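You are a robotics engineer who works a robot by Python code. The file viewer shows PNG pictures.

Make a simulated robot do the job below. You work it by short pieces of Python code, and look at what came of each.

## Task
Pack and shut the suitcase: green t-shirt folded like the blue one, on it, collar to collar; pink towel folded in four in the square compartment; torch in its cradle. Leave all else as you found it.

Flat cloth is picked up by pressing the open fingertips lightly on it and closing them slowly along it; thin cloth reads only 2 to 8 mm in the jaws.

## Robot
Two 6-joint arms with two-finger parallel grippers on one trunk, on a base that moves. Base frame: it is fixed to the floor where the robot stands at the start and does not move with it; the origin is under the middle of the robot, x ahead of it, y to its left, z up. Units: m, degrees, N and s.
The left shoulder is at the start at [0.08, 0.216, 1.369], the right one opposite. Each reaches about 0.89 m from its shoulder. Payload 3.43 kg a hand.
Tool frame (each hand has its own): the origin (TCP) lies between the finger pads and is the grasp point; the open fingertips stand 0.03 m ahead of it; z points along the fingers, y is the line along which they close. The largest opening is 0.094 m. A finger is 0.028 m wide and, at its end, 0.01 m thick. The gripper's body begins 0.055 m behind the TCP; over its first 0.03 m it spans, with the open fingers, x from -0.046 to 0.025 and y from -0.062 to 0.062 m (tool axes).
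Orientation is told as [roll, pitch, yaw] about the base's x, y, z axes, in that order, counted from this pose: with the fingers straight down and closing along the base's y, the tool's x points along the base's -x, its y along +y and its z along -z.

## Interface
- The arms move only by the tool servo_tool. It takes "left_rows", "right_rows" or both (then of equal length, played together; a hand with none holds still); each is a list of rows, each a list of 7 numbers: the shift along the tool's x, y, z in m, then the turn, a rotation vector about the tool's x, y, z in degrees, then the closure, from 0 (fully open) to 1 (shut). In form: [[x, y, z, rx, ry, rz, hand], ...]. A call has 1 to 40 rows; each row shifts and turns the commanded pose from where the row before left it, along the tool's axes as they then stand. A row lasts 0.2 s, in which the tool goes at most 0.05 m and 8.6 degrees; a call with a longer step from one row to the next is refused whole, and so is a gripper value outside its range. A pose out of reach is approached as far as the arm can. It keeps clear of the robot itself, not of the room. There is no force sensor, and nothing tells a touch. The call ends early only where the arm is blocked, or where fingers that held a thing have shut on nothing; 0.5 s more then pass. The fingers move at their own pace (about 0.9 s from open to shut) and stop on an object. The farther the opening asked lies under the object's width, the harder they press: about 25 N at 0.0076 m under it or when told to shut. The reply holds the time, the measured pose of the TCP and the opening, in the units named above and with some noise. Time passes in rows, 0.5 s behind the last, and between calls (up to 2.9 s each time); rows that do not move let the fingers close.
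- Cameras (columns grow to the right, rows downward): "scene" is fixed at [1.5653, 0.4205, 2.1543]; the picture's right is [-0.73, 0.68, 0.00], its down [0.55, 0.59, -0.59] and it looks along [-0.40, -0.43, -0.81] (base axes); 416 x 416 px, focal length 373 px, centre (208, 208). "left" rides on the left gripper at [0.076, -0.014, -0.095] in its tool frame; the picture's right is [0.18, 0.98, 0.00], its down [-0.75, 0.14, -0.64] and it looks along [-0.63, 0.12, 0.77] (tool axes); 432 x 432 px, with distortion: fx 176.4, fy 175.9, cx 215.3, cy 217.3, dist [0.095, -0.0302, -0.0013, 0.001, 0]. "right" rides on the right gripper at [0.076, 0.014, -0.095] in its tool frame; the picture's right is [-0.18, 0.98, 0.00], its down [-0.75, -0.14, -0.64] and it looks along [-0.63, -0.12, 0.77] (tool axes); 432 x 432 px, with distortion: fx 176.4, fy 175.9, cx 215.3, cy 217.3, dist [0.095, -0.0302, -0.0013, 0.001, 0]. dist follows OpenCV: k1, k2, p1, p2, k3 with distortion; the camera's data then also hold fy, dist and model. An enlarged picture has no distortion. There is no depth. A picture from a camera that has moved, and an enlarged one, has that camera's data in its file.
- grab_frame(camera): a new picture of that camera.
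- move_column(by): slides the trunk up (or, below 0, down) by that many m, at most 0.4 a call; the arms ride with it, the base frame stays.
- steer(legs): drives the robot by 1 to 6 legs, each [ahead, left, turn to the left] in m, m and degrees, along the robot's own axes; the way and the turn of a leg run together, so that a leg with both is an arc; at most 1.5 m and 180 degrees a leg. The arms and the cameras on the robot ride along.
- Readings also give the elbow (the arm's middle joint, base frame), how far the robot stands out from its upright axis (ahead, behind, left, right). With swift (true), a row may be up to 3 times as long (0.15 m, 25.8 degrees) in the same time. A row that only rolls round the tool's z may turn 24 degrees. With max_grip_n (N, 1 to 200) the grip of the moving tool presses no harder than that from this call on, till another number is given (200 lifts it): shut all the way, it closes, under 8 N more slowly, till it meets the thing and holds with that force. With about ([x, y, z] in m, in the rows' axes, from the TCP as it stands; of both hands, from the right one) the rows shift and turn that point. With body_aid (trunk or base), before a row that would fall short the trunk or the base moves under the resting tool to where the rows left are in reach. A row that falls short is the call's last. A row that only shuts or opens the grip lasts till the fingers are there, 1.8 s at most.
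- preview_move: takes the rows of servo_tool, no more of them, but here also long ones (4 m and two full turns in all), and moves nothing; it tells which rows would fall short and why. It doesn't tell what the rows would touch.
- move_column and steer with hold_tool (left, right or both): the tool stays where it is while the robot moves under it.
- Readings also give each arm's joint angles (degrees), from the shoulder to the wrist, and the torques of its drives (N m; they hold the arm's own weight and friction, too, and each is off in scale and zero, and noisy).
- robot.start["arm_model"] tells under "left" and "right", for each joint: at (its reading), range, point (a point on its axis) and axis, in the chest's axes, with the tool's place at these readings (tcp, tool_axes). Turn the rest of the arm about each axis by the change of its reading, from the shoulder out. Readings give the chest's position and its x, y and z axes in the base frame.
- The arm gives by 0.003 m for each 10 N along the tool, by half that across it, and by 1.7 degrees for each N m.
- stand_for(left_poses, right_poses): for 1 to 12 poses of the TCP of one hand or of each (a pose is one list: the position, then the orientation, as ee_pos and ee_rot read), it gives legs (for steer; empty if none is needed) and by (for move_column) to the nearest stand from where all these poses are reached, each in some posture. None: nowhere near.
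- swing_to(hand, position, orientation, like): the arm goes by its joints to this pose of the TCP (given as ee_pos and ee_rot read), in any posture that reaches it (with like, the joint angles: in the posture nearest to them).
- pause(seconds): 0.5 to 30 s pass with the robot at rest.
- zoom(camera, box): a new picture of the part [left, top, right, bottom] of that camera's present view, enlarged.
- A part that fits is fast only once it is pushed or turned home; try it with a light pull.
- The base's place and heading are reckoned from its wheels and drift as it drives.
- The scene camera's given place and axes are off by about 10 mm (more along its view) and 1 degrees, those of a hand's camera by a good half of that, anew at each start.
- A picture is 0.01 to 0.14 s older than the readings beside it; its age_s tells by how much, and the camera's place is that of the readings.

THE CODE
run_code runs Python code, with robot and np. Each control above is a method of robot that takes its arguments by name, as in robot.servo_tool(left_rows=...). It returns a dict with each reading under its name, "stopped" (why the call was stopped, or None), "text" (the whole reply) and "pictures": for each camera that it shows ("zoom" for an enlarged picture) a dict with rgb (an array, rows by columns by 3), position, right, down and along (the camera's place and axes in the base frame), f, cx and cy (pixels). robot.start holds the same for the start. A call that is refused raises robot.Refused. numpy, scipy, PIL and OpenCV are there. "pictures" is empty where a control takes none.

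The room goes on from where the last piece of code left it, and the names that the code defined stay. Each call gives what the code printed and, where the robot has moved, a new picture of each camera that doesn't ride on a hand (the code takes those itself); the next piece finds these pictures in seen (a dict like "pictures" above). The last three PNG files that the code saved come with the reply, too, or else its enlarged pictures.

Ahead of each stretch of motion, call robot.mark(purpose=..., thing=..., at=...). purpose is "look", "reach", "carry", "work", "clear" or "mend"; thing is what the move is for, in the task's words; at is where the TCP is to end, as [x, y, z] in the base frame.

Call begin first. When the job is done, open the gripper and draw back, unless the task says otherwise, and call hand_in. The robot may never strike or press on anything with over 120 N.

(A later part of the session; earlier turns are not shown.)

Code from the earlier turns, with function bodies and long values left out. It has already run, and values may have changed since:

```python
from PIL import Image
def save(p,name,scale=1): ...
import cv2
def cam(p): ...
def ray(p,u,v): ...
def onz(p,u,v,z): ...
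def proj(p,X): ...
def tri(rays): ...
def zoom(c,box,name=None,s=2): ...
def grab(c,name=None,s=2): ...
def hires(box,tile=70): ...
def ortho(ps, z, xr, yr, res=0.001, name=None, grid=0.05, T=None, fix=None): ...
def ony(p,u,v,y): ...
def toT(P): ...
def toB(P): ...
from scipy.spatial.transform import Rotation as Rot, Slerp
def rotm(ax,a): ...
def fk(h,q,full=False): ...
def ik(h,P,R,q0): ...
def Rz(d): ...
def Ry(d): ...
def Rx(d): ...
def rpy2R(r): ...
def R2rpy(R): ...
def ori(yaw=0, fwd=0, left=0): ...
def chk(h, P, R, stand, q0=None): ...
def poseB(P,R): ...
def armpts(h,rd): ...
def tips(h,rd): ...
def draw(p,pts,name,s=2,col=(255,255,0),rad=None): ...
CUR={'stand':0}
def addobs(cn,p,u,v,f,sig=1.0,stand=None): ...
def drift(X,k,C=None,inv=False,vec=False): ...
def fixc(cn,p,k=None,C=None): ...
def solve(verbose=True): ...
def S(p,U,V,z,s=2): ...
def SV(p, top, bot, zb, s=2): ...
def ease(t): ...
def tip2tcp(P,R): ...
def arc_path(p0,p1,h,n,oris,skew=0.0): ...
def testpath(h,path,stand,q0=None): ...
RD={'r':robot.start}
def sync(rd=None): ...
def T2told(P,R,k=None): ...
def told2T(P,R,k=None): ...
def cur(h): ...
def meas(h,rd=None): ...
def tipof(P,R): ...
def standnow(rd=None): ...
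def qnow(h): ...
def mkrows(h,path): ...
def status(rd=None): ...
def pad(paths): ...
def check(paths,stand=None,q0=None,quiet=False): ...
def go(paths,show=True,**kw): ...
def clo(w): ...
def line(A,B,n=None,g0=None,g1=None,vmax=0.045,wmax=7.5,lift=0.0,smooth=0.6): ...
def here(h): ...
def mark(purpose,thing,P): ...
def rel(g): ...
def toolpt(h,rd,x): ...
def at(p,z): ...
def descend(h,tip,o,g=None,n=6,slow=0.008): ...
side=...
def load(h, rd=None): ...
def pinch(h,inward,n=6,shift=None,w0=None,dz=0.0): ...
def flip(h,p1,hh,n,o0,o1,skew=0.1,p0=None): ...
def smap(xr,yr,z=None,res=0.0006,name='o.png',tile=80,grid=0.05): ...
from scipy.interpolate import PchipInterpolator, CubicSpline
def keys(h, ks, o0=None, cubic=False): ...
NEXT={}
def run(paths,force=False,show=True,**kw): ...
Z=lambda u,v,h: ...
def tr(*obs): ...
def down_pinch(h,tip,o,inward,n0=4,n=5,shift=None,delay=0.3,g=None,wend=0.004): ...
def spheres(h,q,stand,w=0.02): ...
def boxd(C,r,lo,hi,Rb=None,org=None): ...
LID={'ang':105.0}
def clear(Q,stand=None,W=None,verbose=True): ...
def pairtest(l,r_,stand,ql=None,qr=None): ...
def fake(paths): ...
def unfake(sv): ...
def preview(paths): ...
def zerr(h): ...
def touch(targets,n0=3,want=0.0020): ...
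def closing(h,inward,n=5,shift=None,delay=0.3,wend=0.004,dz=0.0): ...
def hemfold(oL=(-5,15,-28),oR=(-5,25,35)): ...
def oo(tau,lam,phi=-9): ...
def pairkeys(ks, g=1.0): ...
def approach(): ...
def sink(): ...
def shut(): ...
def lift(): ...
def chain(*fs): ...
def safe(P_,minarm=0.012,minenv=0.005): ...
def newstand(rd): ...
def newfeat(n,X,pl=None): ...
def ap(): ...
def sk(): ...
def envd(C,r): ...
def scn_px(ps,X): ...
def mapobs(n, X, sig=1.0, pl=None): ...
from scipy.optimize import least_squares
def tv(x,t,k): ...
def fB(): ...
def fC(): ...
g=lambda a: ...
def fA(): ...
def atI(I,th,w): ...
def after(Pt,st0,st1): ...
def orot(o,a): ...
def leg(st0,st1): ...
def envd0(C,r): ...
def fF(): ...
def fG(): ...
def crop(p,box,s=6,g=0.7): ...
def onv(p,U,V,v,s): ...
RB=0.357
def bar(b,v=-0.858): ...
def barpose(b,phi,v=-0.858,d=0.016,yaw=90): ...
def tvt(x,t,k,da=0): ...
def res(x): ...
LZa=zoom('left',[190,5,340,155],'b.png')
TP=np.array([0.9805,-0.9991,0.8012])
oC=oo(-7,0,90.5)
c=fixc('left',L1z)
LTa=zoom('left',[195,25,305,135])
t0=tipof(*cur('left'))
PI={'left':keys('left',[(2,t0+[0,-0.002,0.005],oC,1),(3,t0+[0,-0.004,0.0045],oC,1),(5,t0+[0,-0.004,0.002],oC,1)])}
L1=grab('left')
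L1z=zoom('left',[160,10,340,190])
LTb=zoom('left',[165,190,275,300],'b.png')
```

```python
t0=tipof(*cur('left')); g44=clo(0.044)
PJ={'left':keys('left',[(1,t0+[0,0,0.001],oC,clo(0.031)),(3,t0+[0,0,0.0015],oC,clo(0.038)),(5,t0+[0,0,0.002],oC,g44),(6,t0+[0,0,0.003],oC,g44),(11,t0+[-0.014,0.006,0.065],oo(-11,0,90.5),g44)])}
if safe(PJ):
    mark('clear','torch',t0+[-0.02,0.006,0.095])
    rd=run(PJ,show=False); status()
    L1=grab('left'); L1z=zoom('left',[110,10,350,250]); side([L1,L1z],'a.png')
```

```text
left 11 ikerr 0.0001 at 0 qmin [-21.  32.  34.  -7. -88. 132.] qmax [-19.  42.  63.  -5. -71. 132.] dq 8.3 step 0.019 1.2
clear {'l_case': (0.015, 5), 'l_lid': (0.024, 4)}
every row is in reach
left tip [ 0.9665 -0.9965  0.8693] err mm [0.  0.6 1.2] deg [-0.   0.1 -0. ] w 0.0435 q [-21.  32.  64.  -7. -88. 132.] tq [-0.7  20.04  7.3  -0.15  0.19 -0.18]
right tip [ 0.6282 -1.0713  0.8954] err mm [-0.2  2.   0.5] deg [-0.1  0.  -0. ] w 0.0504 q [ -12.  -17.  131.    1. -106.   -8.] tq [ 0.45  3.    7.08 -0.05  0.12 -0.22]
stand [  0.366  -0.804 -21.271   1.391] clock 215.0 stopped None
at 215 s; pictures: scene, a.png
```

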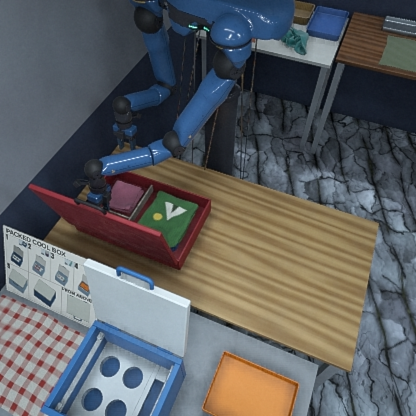

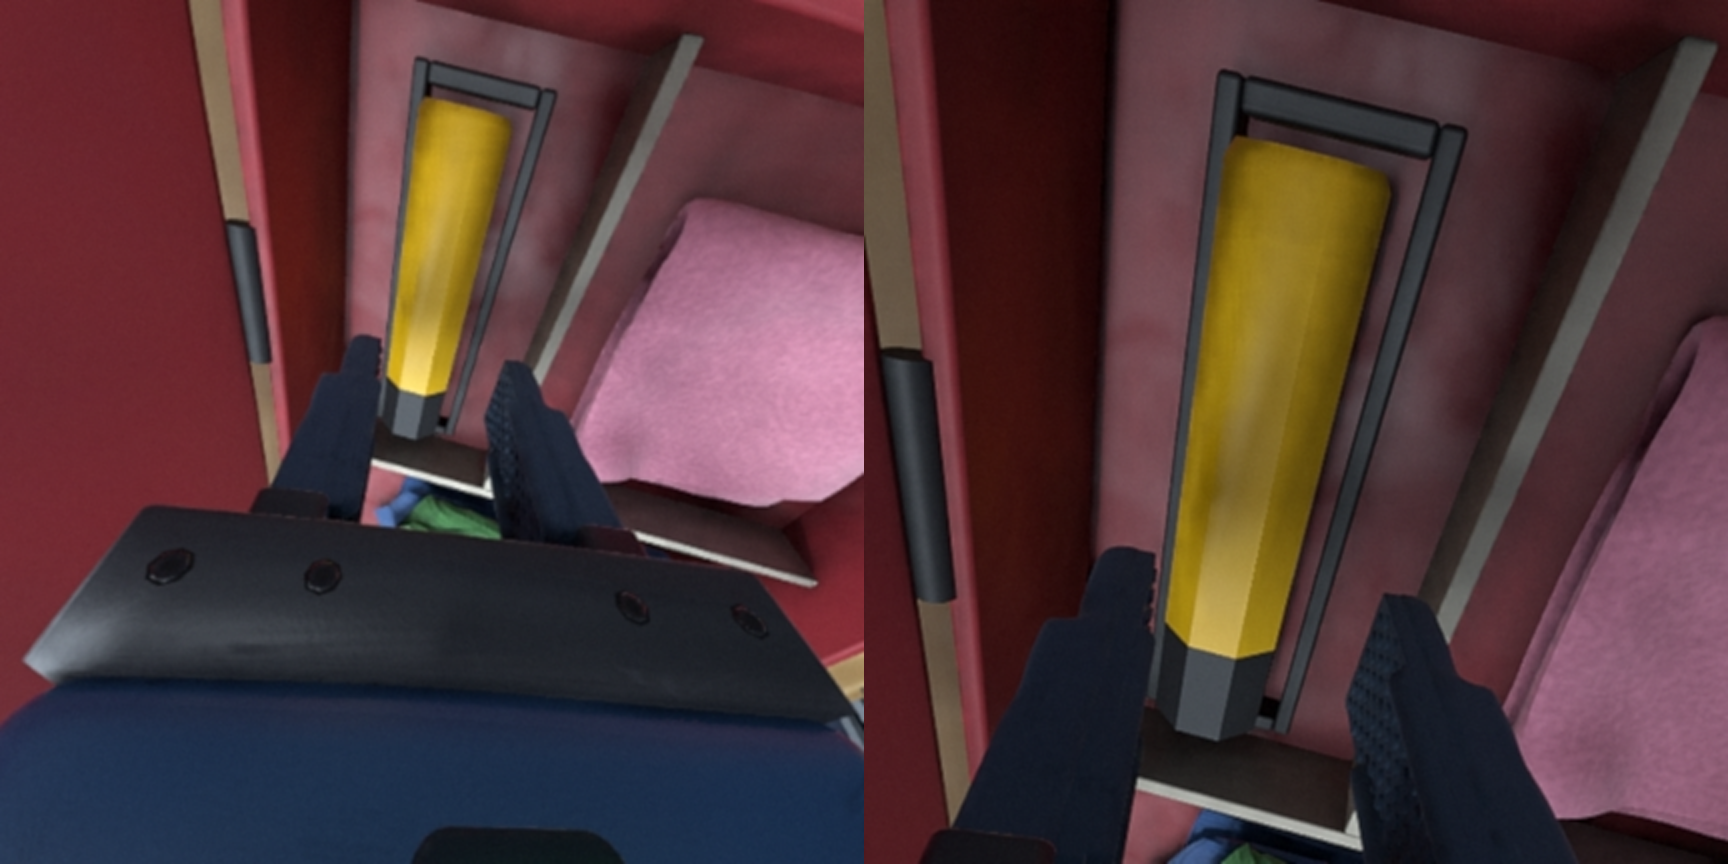

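```python
Za=zoom('left',[175,165,245,235]); Zb=zoom('left',[200,20,285,105]); side([Za,Zb],'a.png')
```

```text
at 215 s; pictures: a.png
```

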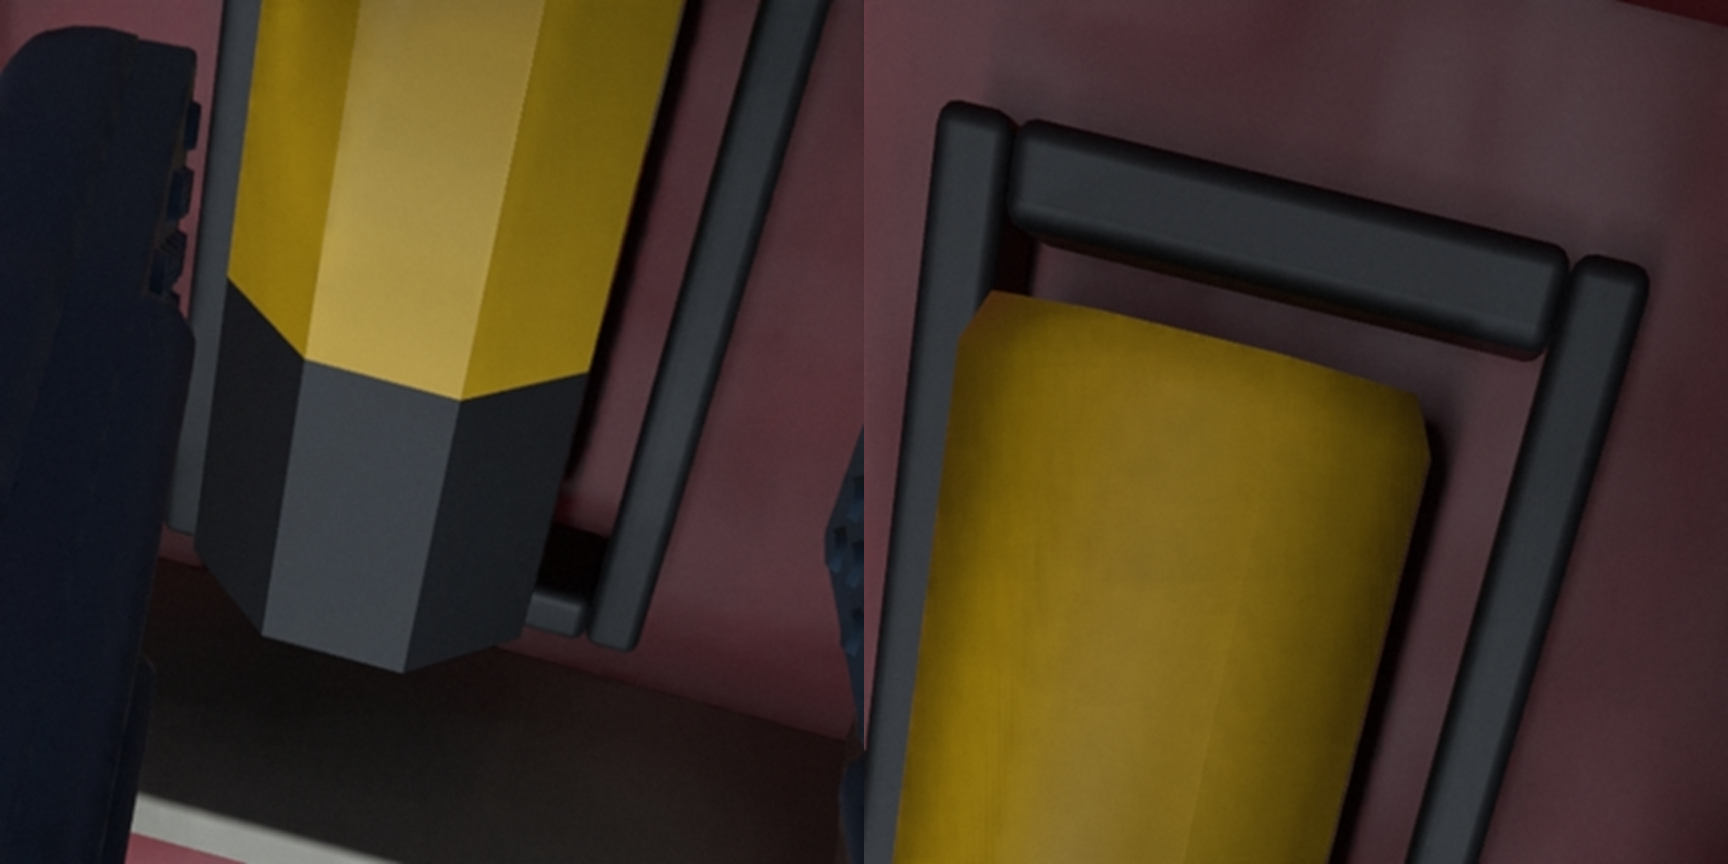

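```python
def tw(x,t,k,da=0):
    a=0.0174-da; s=a*np.tan(np.pi/8); y,z=[(a,-s),(a,s),(s,a),(-s,a),(-a,s),(-a,-s),(-s,-a),(s,-a)][k]
    return toB(x[:3]+Rot.from_rotvec(x[3:6]).apply([y,t,z]))
def res(x):
    r=[]; Lh=0.0739; c=fixc('left',Za)
    for k,p in zip([1,2,3,4],[(229,276),(305,359),(461,401),(589,373)]): r+=list(proj(c,tw(x,Lh-0.0327,k))[0]*2-p)
    for k,p in zip([1,2,3,4],[(196,553),(263,636),(404,673),(523,637)]): r+=list(proj(c,tw(x,Lh,k))[0]*2-p)
    c=fixc('left',Zb)
    for k,p in zip([1,4],[(127,291),(554,395)]): r+=list(proj(c,tw(x,-Lh,k,0.0018))[0]*2-p)
    for k,p in zip([1,4],[(94,343),(567,457)]): r+=list(proj(c,tw(x,-Lh+0.003,k))[0]*2-p)
    return np.array(r)
s=least_squares(res,[0.983,-1.0,0.803,0,0,0],x_scale=[.001]*3+[.01]*3); print(s.x[:3].round(4),np.degrees(s.x[3:]).round(1),s.fun.round(0))
HINGE=np.array([1.0435,0,0.864])
def bar(b,v=-0.858): a=np.radians(b+1.2); return np.array([HINGE[0]-RB*np.cos(a),v,HINGE[2]+RB*np.sin(a)])
print(bar(102))
st=standnow()
for dz in (0,0.05,0.1):
    print('chest',st[3]+dz)
    for b in (102,90,80,70,60,45,30,15,0):
        o=[]
        for phi in (20,25,30,35,40,45,50,55,60):
            t,R_=barpose(b,phi,-0.865); q,e=testpath('left',[(tip2tcp(t,R_),R_)],st[:3]+(st[3]+dz,))
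            if e[0]<0.001: o.append('%d:(%d,%d,%d,%d)'%(phi,q[0][0],q[0][1],q[0][2],q[0][4]))
        print('  ',b,' '.join(o))
```

```text
[ 0.9818 -0.9992  0.8058] [ 0.  -0.2  0.6] [ 1.  4.  2.  3.  0.  2. -2.  1.  0. -3.  2. -1. -0. -1. -3. -0.  3.  1. -1.  1.  2. -3. -4. -2.]
[ 1.12502126 -0.858       1.21156767]
chest 1.3907
   102 20:(-2,57,76,-114) 25:(-3,54,81,-112) 30:(-3,51,85,-109) 35:(-4,48,89,-105) 40:(-5,45,93,-101) 45:(-5,42,96,-97) 50:(-6,39,99,-92) 55:(-7,37,101,-87) 60:(-7,34,102,-81)
   90 40:(-9,39,109,-111) 45:(-10,36,111,-106) 50:(-11,34,114,-101) 55:(-12,31,115,-96) 60:(-12,28,117,-90)
   80 45:(-15,31,122,-112) 50:(-16,28,124,-107) 55:(-17,25,126,-101) 60:(-18,22,127,-95)
   70 50:(-22,22,133,-110) 55:(-23,18,134,-104) 60:(-25,15,135,-98)
   60 50:(-30,14,139,-111) 55:(-31,10,140,-105) 60:(-33,7,140,-99)
   45 45:(-40,3,143,-114) 50:(-43,0,143,-108) 55:(-45,-2,142,-103) 60:(-47,-5,141,-98)
   30 40:(-49,-7,140,-111) 45:(-53,-9,139,-108) 50:(-56,-11,138,-104) 55:(-58,-13,137,-101) 60:(-61,-15,135,-98)
   15 20:(-43,-10,133,-112) 25:(-47,-12,133,-109) 30:(-51,-13,133,-107) 35:(-54,-15,132,-104) 40:(-58,-16,131,-102) 45:(-61,-17,129,-100) 50:(-65,-18,127,-99) 55:(-67,-18,125,-98) 60:(-70,-19,122,-98)
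   0 20:(-46,-16,120,-96) 25:(-50,-17,120,-94) 30:(-54,-18,119,-92) 35:(-58,-18,118,-91) 40:(-61,-19,116,-91)
chest 1.4407
   102 20:(-2,52,76,-109) 25:(-3,49,81,-107) 30:(-3,46,85,-103) 35:(-4,43,89,-100) 40:(-5,40,92,-95) 45:(-5,37,95,-91) 50:(-6,34,97,-86) 55:(-7,32,99,-80) 60:(-7,29,100,-75)
   90 30:(-7,39,102,-114) 35:(-8,36,105,-110) 40:(-9,33,108,-105) 45:(-10,30,110,-100) 50:(-11,28,112,-95) 55:(-12,25,114,-89) 60:(-12,22,115,-83)
   80 40:(-13,27,119,-111) 45:(-15,24,121,-105) 50:(-16,21,123,-100) 55:(-17,19,124,-94) 60:(-18,16,124,-88)
   70 40:(-19,20,128,-114) 45:(-21,17,130,-108) 50:(-22,14,131,-102) 55:(-23,11,131,-96) 60:(-25,8,132,-90)
   60 40:(-26,12,135,-114) 45:(-28,9,136,-109) 50:(-30,6,136,-103) 55:(-31,3,136,-97) 60:(-33,0,136,-91)
   45 40:(-38,-1,139,-110) 45:(-40,-3,138,-105) 50:(-43,-6,138,-100) 55:(-45,-8,137,-96) 60:(-47,-10,136,-92)
   30 25:(-39,-6,135,-114) 30:(-43,-8,135,-110) 35:(-46,-10,135,-106) 40:(-49,-12,134,-103) 45:(-53,-14,133,-100) 50:(-56,-15,132,-97) 55:(-58,-16,130,-95) 60:(-61,-17,127,-93)
   15 20:(-43,-13,126,-103) 25:(-47,-15,126,-100) 30:(-51,-16,125,-98) 35:(-54,-17,124,-96) 40:(-58,-18,123,-94) 45:(-61,-19,121,-94) 50:(-65,-19,119,-93)
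   0 20:(-46,-16,112,-87) 25:(-50,-17,111,-86) 30:(-54,-18,110,-84) 35:(-58,-18,109,-84) 55:(-71,-17,98,-86) 60:(-73,-16,94,-88)
chest 1.4907000000000001
   102 20:(-2,47,74,-104) 25:(-3,44,79,-101) 30:(-3,41,83,-97) 35:(-4,39,87,-93) 40:(-5,36,90,-89) 45:(-5,33,92,-84) 50:(-6,30,94,-79) 55:(-7,28,96,-74) 60:(-7,25,97,-68)
   90 25:(-6,36,97,-111) 30:(-7,33,101,-107) 35:(-8,31,104,-103) 40:(-9,28,106,-98) 45:(-10,25,108,-93) 50:(-11,23,110,-88) 55:(-12,20,111,-82) 60:(-12,17,111,-76)
   80 30:(-11,27,113,-113) 35:(-12,24,115,-108) 40:(-13,21,117,-103) 45:(-15,18,119,-98) 50:(-16,16,120,-92) 55:(-17,13,120,-86) 60:(-18,10,121,-80)
   70 35:(-17,17,124,-111) 40:(-19,14,126,-106) 45:(-21,11,127,-100) 50:(-22,8,127,-94) 55:(-23,5,128,-88) 60:(-25,3,127,-82)
   60 35:(-24,8,130,-111) 40:(-26,5,131,-106) 45:(-28,3,132,-100) 50:(-30,0,132,-94) 55:(-31,-2,132,-89) 60:(-33,-4,131,-84)
   45 30:(-32,-1,133,-110) 35:(-35,-4,133,-106) 40:(-38,-6,133,-101) 45:(-40,-8,133,-97) 50:(-43,-10,132,-93) 55:(-45,-12,131,-89) 60:(-47,-14,129,-86)
   30 20:(-36,-8,128,-108) 25:(-39,-10,129,-104) 30:(-43,-12,129,-101) 35:(-46,-14,128,-98) 40:(-49,-15,127,-95) 45:(-53,-16,126,-93) 50:(-56,-17,124,-91) 55:(-58,-18,122,-89) 60:(-61,-19,119,-88)
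   15 20:(-43,-15,118,-94) 25:(-47,-16,118,-92) 30:(-51,-17,117,-90) 35:(-54,-18,116,-88) 40:(-58,-19,114,-87)
   0 20:(-46,-15,102,-79) 25:(-50,-16,101,-78) 30:(-54,-17,100,-77) 50:(-68,-15,90,-80) 55:(-71,-14,86,-81) 60:(-73,-13,82,-83)
at 215 s; pictures: none, as the robot has not moved
```

```python
mark('reach','suitcase lid',(1.115,-0.862,1.225))
rd=robot.move_column(by=0.09); RD['r']=rd; sync(); status()
BV=-0.862; g30=clo(0.030); PHI0=33
tg,Rg=barpose(102,PHI0,BV,0.014); zt=Rg[:,2]; print(tg,zt)
AP=tg-0.05*zt
def fK(): return {'left':keys('left',[(6,(0.995,-0.94,1.10),oo(-24,0,90),clo(0.038)),(10,(1.035,-0.878,1.222),oo(-33,0,90),clo(0.032)),(13,AP,oo(-PHI0,0,90),g30)])}
PK_=fK(); print(safe(PK_))
for q in PK_['left']: print(tipof(q[0],q[1]).round(3))
```

```text
left tip [ 0.9662 -0.9966  0.9586] err mm [0. 0. 0.] deg [0. 0. 0.] w 0.0435 q [-21.  32.  64.  -7. -88. 132.] tq [-0.83 18.94  7.61 -0.24  0.15 -0.26]
right tip [ 0.6281 -1.0716  0.9844] err mm [0. 0. 0.] deg [0. 0. 0.] w 0.0504 q [ -12.  -17.  131.    1. -106.   -9.] tq [ 0.47  3.66  7.3  -0.06  0.03 -0.25]
stand [  0.366  -0.804 -21.271   1.48 ] clock 216.7 stopped None
[ 1.13264621 -0.862       1.19982628] [ 0.54463904  0.         -0.83867057]
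left 13 ikerr 0.0001 at 0 qmin [ -21.   28.   66.  -18. -111.  109.] qmax [ -5.  42. 107.  -8. -89. 132.] dq 6.5 step 0.041 3.0
clear {'l_lid': (0.054, 12)}
every row is in reach
True
[ 0.967 -0.994  0.965]
[ 0.971 -0.987  0.983]
[ 0.976 -0.977  1.009]
[ 0.982 -0.965  1.04 ]
[ 0.988 -0.952  1.071]
[ 0.995 -0.94   1.1  ]
[ 1.002 -0.925  1.132]
[ 1.011 -0.907  1.169]
[ 1.022 -0.89   1.202]
[ 1.035 -0.878  1.222]
[ 1.06  -0.87   1.232]
[ 1.09  -0.864  1.239]
[ 1.105 -0.862  1.242]
at 217 s; pictures: scene
```

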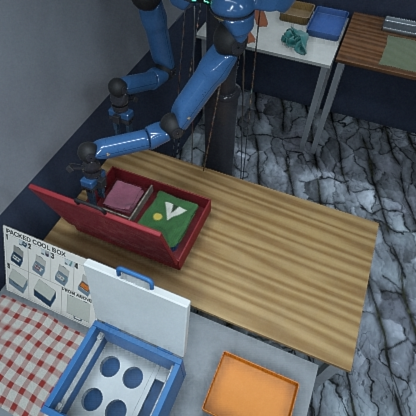

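```python
rd=run(PK_,show=False); status()
LH1=grab('left'); LH1z=zoom('left',[130,60,330,260]); side([LH1,LH1z],'a.png')
SH1=zoom('scene',[55,165,125,235],'b.png')
SC2=zoom('scene',[90,150,220,280],'c.png')
```

```text
left tip [ 1.1048 -0.8613  1.2423] err mm [-0.6  0.7  0.6] deg [-0.2 -0.   0.1] w 0.0306 q [  -5.   42.   95.  -15. -106.  109.] tq [-0.89 20.3   6.02 -0.2   0.73 -0.12]
right tip [ 0.6285 -1.0716  0.9849] err mm [0.4 0.1 0.5] deg [0. 0. 0.] w 0.0504 q [ -12.  -17.  131.    1. -106.   -9.] tq [ 0.36  3.5   6.99 -0.04  0.07 -0.26]
stand [  0.366  -0.804 -21.271   1.48 ] clock 220.1 stopped None
at 220 s; pictures: scene, a.png, b.png, c.png
```

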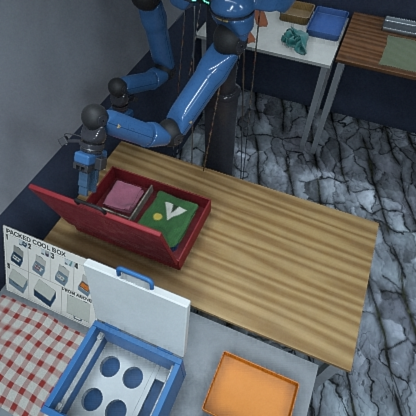

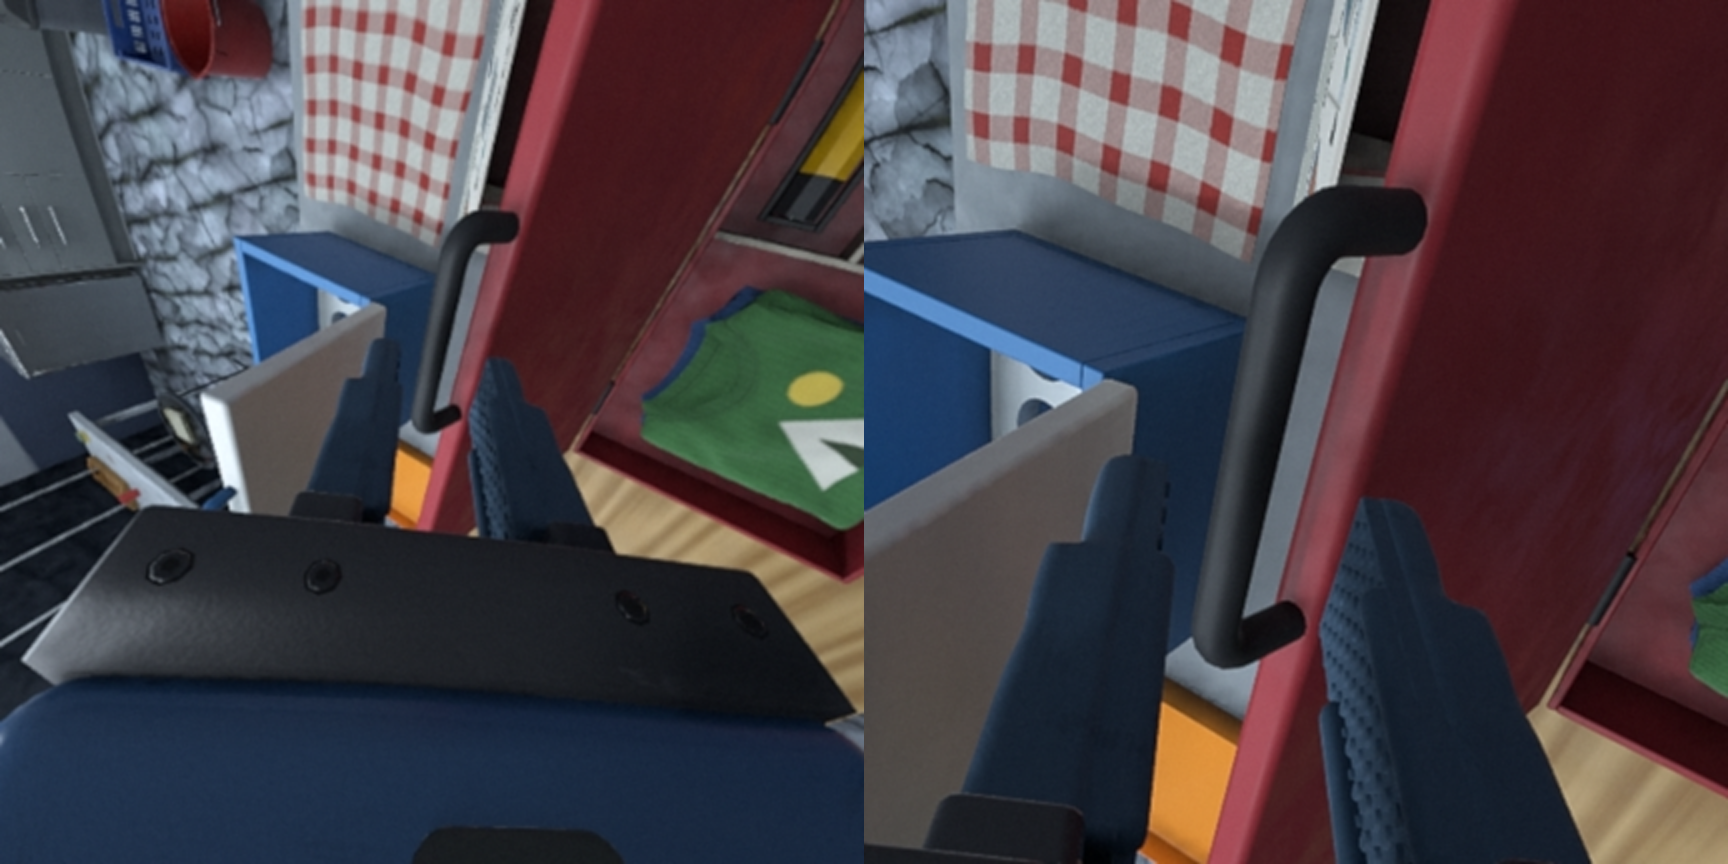

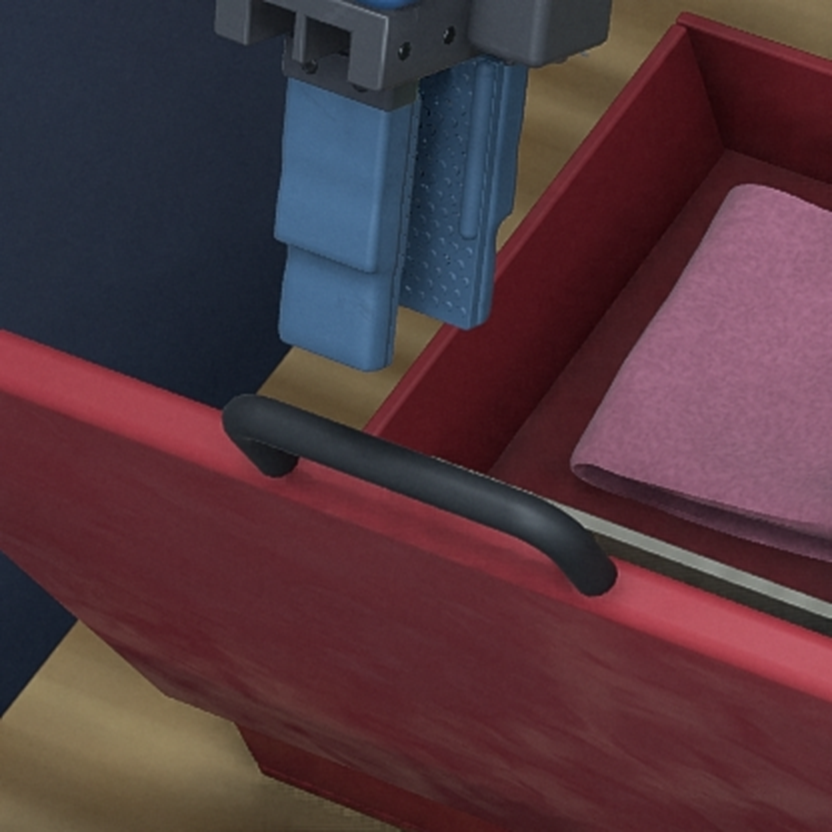

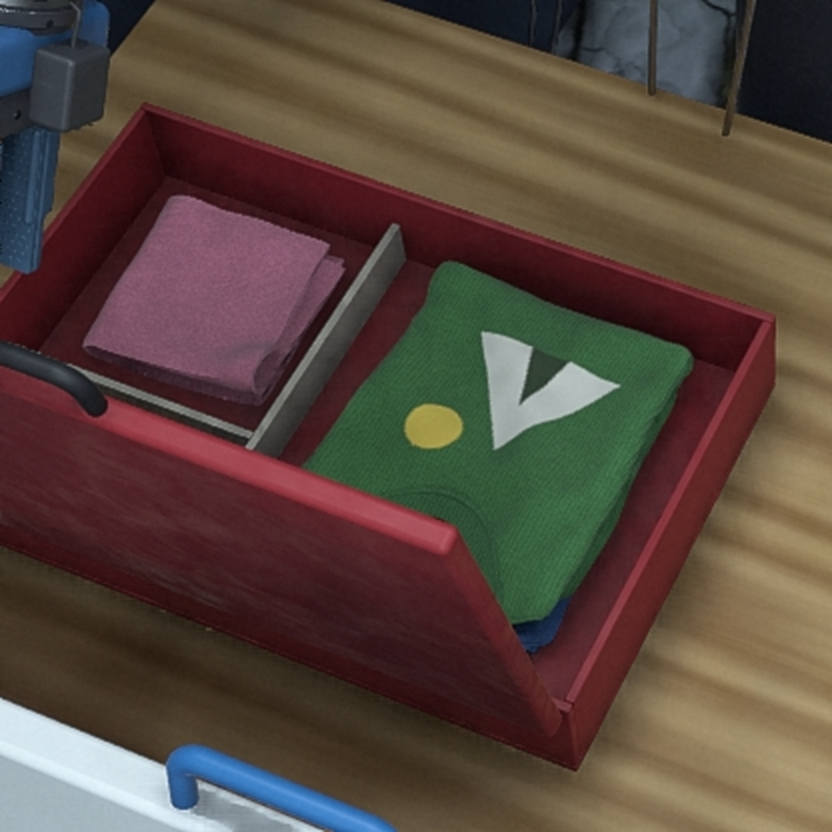

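```python
k=CUR['stand']
print('R foot',tr(('left',LH1z,k,1408-864,221,2),('scene',SH1,k,277,457,2)),'L foot',tr(('left',LH1z,k,1288-864,622,2),('scene',SH1,k,594,574,2)))
cl=fixc('left',LH1z); cs=fixc('scene',SH1)
def plane(c,a,b):
    o,d1=ray(c,a[0]/2,a[1]/2); _,d2=ray(c,b[0]/2,b[1]/2); n=np.cross(d1,d2); return n/np.linalg.norm(n),o
n1,o1=plane(cl,(1281-864,310),(1222-864,600)); n2,o2=plane(cs,(300,428),(490,502))
for v in (-0.89,-0.862,-0.83):
    e=toB([0,1,0])-toB([0,0,0]); X=np.linalg.solve(np.array([n1,n2,e]),[n1@o1,n2@o2,e@toB([0,v,0])]); print(toT(X).round(4))
# scene offset at the fingertips
Pm,Rm=meas('left')
for x in ([-0.013,0.0153,0.03],[-0.013,-0.0153,0.03]): print(proj(cs,toB(Pm+Rm@np.array(x)))[0]*2)
print('hinge',[toT(onz(cl,(u-864)/2,v/2,0.864)).round(4) for u,v in [(1632,553),(1592,623)]])
```

```text
R foot (array([ 1.118, -0.907,  0.396]), array([0.0003, 0.0003])) L foot (array([ 1.118, -0.806,  0.398]), array([0.0001, 0.0001]))
[ 1.1245 -0.89    1.2119]
[ 1.1244 -0.862   1.2114]
[ 1.1242 -0.83    1.2109]
[463.4821302  330.03925929]
[390.79328025 363.18911708]
hinge [array([ 1.0397, -0.7346,  0.864 ]), array([ 1.0387, -0.6827,  0.864 ])]
at 220 s; pictures: none, as the robot has not moved
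```

```python
HINGE=np.array([1.043,0,0.864]); d_=np.array([1.1244-HINGE[0],1.2113-HINGE[2]]); RB=float(np.hypot(*d_)); B0=float(np.degrees(np.arctan2(d_[1],-d_[0])))-1.0; print(RB,B0)
def bar(b,v=BV): a=np.radians(b+1.0); return np.array([HINGE[0]-RB*np.cos(a),v,HINGE[2]+RB*np.sin(a)])
phif=PchipInterpolator([-5,0,15,30,45,60,70,80,90,B0],[27,28,32,36,39,41,41,40,37,PHI0])
def lidrow(b,g):
    t,R_=barpose(b,float(phif(b)),BV,0.014); return (tip2tcp(t,R_),R_,g)
tg,Rg=barpose(B0,PHI0,BV,0.014); yf=-Rg[:,1]; gH=clo(0.003)
PL={'left':keys('left',[(3,tg-0.014*Rg[:,2]+0.002*yf,oo(-PHI0,0,90),g30),(6,tg+0.002*yf,oo(-PHI0,0,90),g30),(7,tg+0.0015*yf,oo(-PHI0,0,90),clo(0.02)),(8,tg,oo(-PHI0,0,90),clo(0.01))])}
PL['left'].append((PL['left'][-1][0],PL['left'][-1][1],gH))
N=25; ss=np.arange(1,N+1)/N; ease=np.interp(ss,np.linspace(0,1,101),np.cumsum(np.r_[0,np.minimum(1,np.minimum(np.linspace(0.02,4,100),np.linspace(3,0.1,100)))]/1)); ease/=ease[-1]
bs=B0+(3.0-B0)*ease; print(bs.round(1))
PM=[lidrow(b,gH) for b in bs]; PN=[lidrow(b,gH) for b in (2,1,0.3,-0.2)]
print(safe(PL,minenv=0.0))
LID['ang']=175
print(safe({'left':PL['left']+PM+PN},minenv=0.0))
```

```text
0.3567117183384926 102.19085506264534
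[101.8 100.5  98.3  95.2  91.3  86.5  81.1  75.7  70.3  64.9  59.5  54.1  48.6  43.2  37.8  32.4  27.   21.8  17.2  13.2   9.9   7.2   5.2   3.8   3. ]
left 9 ikerr 0.0002 at 0 qmin [  -5.   41.   87.  -14. -105.  109.] qmax [ -4.  41.  94. -14. -97. 110.] dq 2.7 step 0.016 0.0
clear {'l_lid': (0.006, 5)}
every row is in reach
True
left 38 ikerr 0.0002 at 0 qmin [ -54.  -19.   87.  -34. -107.  109.] qmax [ -4.  41. 136. -14. -79. 168.] dq 6.5 step 0.034 1.6
clear {'arms': (0.051, 27), 'l_case': (0.008, 37)}
every row is in reach
True
at 220 s; pictures: scene
```

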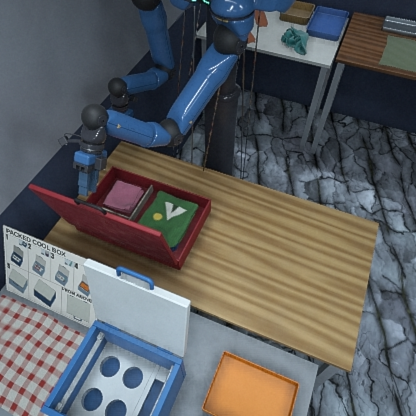

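```python
phif=PchipInterpolator([-5,0,15,30,45,60,70,80,90,B0],[25,26,31,36,39,41,41,40,37,PHI0])
NEXT['left']=oo(-PHI0,0,90)
rd=run(PL,show=False); print(rd['left_gripper_width'])
if not rd['stopped'] and 0.008<rd['left_gripper_width']<0.016:
    mark('work','suitcase lid',bar(0)+[-0.007,0,0.014])
    rd=run({'left':[lidrow(b,gH) for b in (101.7,100.5,99.0,98.2)]},show=False)
status(); print(load('left'))
LH2=grab('left'); LH2z=zoom('left',[130,60,330,260]); side([LH2,LH2z],'a.png')
SC3=zoom('scene',[90,150,220,280],'c.png')
```

```text
0.0117
left tip [ 1.1078 -0.862   1.2049] err mm [-0.2  0.   0.3] deg [-0.  -0.2 -0.1] w 0.0117 q [  -5.   37.   95.  -15. -100.  110.] tq [ 0.21 20.38  6.08 -0.42  0.32 -0.23]
right tip [ 0.6281 -1.0715  0.9853] err mm [-0.1  0.1  0.9] deg [0. 0. 0.] w 0.0504 q [ -12.  -17.  131.    1. -106.   -8.] tq [ 0.29  2.91  7.03 -0.04  0.1  -0.24]
stand [  0.366  -0.805 -21.271   1.48 ] clock 224.0 stopped None
(np.float64(-1.9), np.float64(1.6))
at 224 s; pictures: scene, a.png, c.png
```

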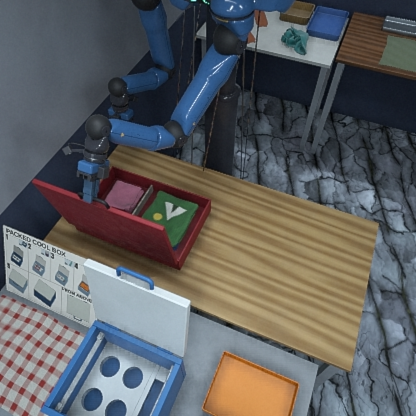

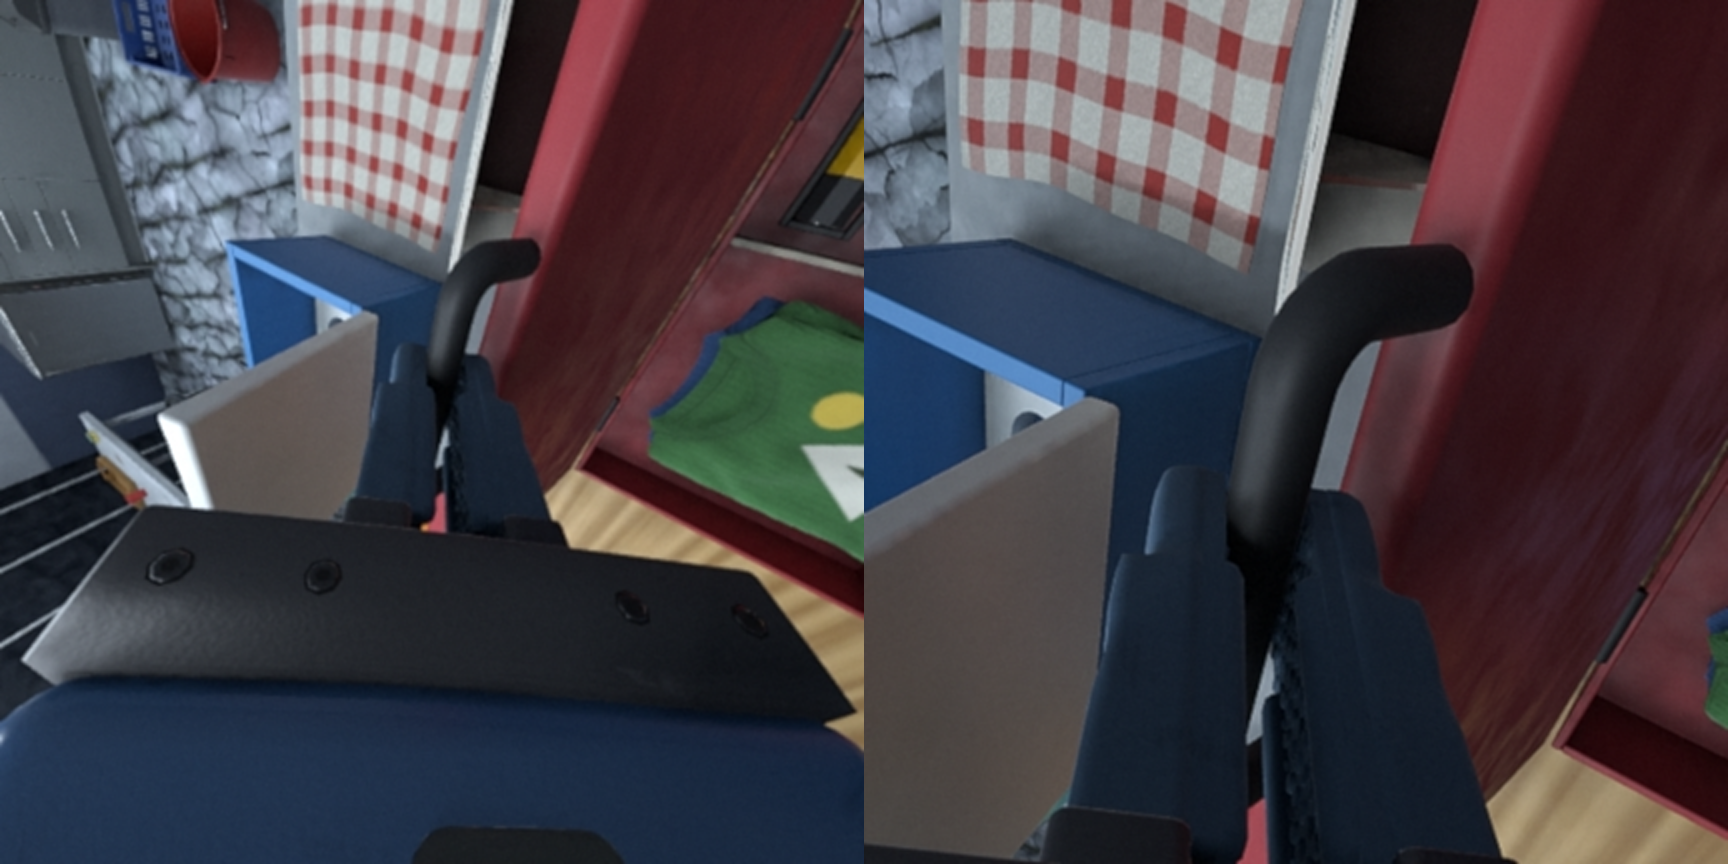

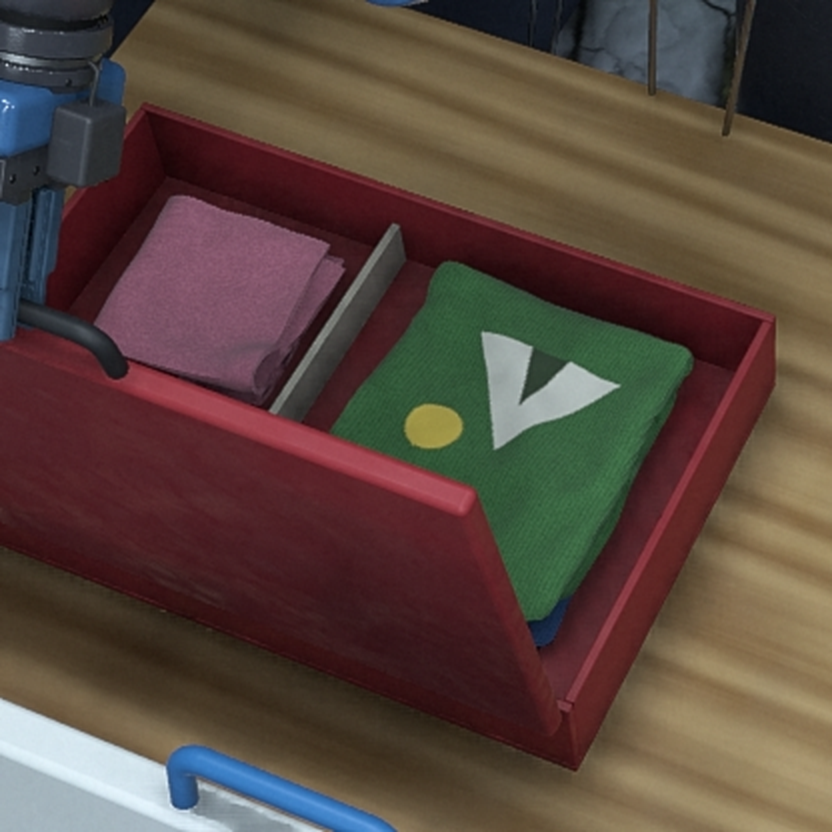

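```python
N=27; ss=np.arange(1,N+1)/N; w_=np.minimum(1,np.minimum(np.linspace(0.05,6,100),np.linspace(3.2,0.04,100))); ease=np.interp(ss,np.linspace(0,1,101),np.cumsum(np.r_[0,w_])); ease/=ease[-1]
bs=98.2+(-0.1-98.2)*ease; print(bs.round(1))
PM={'left':[lidrow(b,gH) for b in bs]}; NEXT['left']=oo(-float(phif(bs[-1])),0,90)
if safe(PM,minenv=0.0):
    rd=run(PM,show=False); status(); print(load('left'))
    LH3=grab('left'); LH3z=zoom('left',[130,60,330,260]); side([LH3,LH3z],'a.png')
    SC4=zoom('scene',[70,140,220,290],'c.png')
    RH3=grab('right','b.png')
```

```text
[97.6 95.9 93.2 89.4 84.8 80.1 75.3 70.6 65.9 61.2 56.4 51.7 47.  42.3 37.5 32.8 28.1 23.4 18.7 14.4 10.6  7.5  4.8  2.8  1.2  0.3 -0.1]
left 27 ikerr 0.0002 at 1 qmin [ -53.  -19.   95.  -34. -107.  110.] qmax [ -6.  37. 136. -15. -79. 166.] dq 6.1 step 0.03 1.7
clear {'arms': (0.052, 18), 'l_case': (0.008, 26)}
every row is in reach
left tip [ 0.6919 -0.8641  0.8598] err mm [-1.  -1.6  2.6] deg [-1.1 -0.8  0.3] w 0.0117 q [-52. -18. 105. -26. -79. 167.] tq [-0.82  1.65  4.04 -0.8  -0.94 -0.76]
right tip [ 0.6275 -1.0717  0.9853] err mm [-0.7 -0.   0.9] deg [0. 0. 0.] w 0.0504 q [ -12.  -17.  131.    1. -106.   -8.] tq [ 0.58  3.2   7.19 -0.03  0.03 -0.25]
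stand [  0.365  -0.805 -21.271   1.48 ] clock 229.8 stopped None
(np.float64(7.3), np.float64(10.0))
at 230 s; pictures: scene, a.png, c.png, b.png
```

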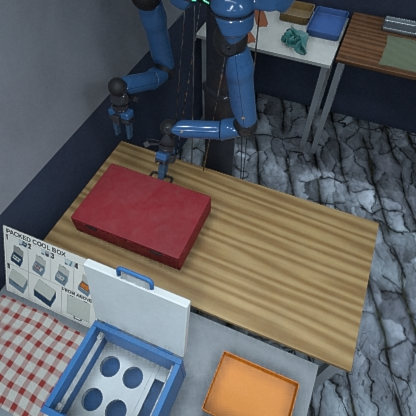

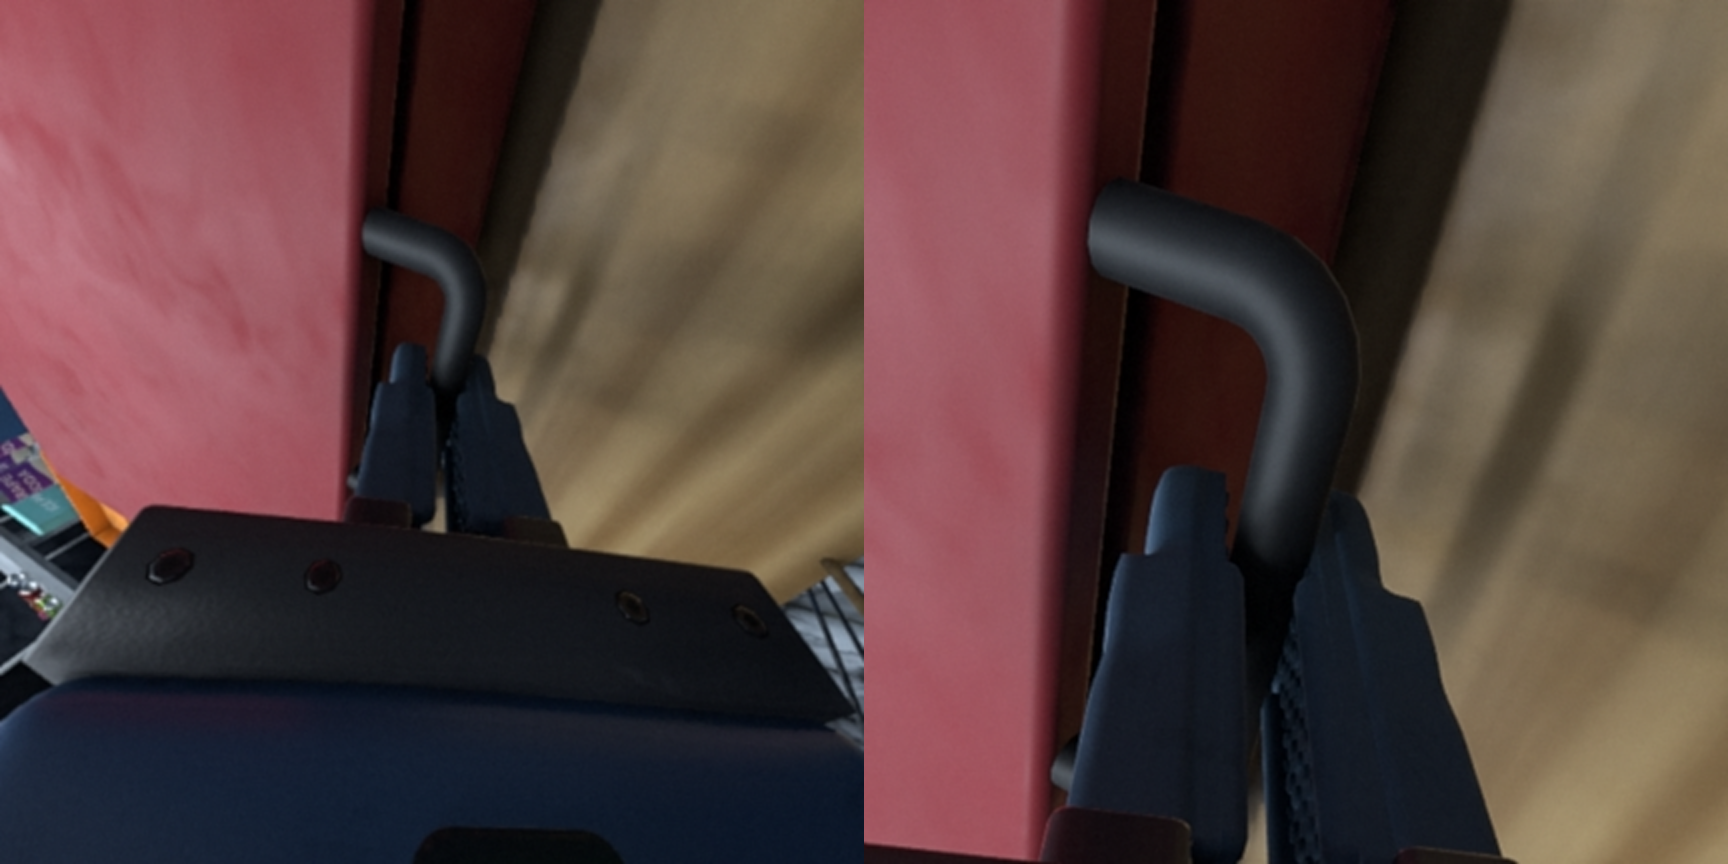

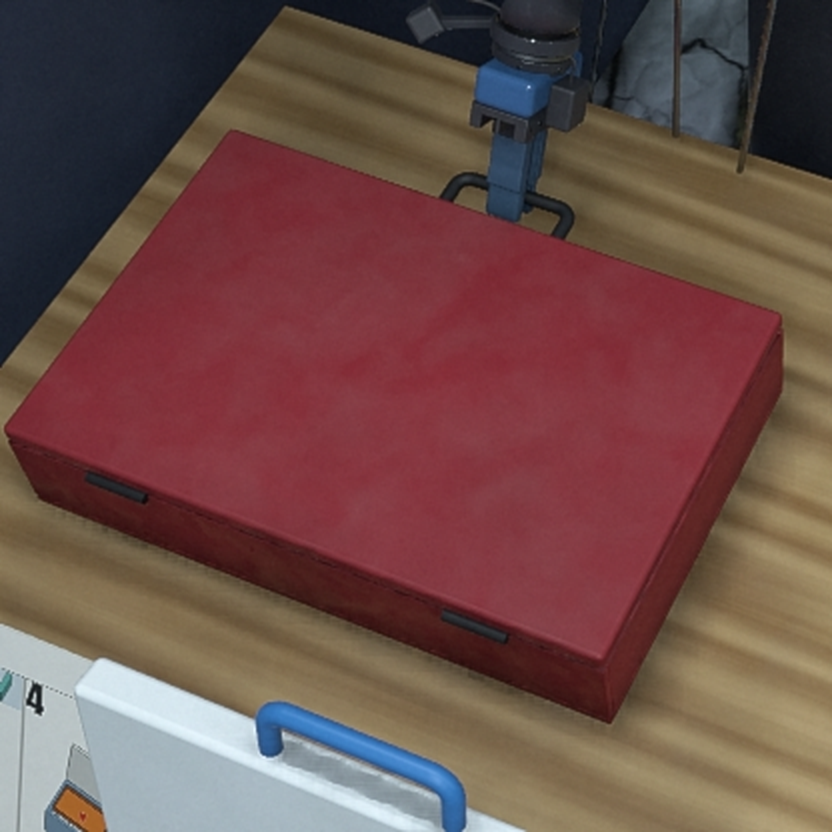

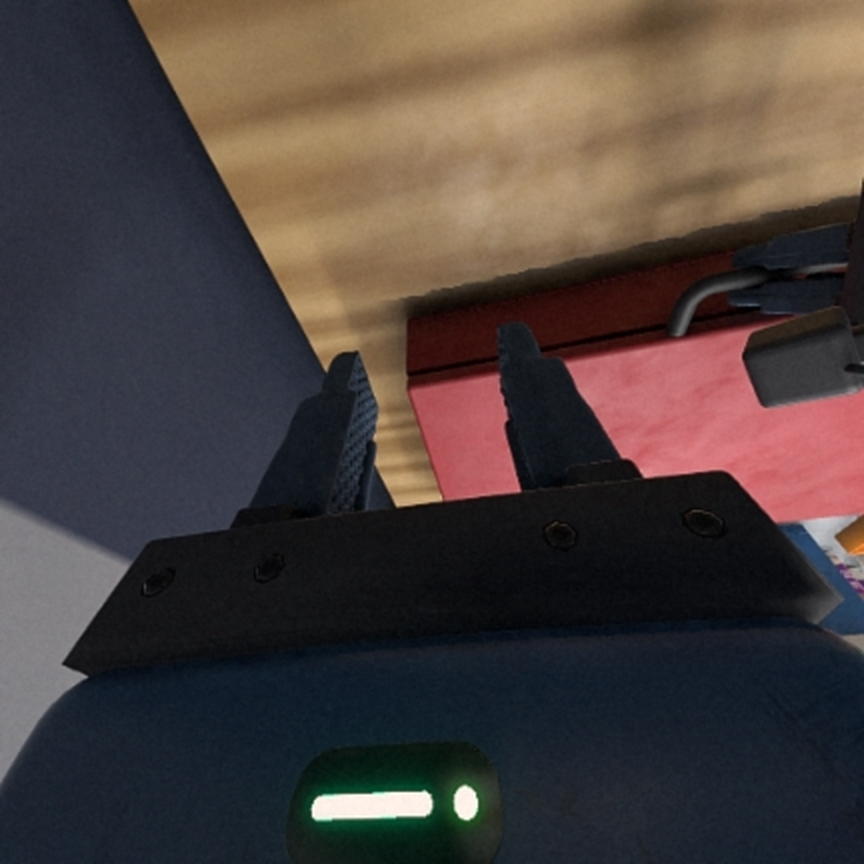

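```python
Sa=zoom('scene',[185,185,225,225]); Sb=zoom('scene',[162,238,202,278]); side([Sa,Sb],'a.png')
Ra=zoom('right',[195,145,255,205]); Rb=zoom('right',[290,120,360,190]); side([Ra,Rb],'b.png')
g_=lambda p:(255*(np.asarray(p['rgb'])/255.)**0.6).astype(np.uint8)
for nm,ps_ in (('a.png',(Sa,Sb)),('b.png',(Ra,Rb))): Image.fromarray(np.concatenate([cv2.resize(g_(p),(864,864),interpolation=cv2.INTER_CUBIC) for p in ps_],1)).save(nm)
```

```text
at 230 s; pictures: a.png, b.png
```

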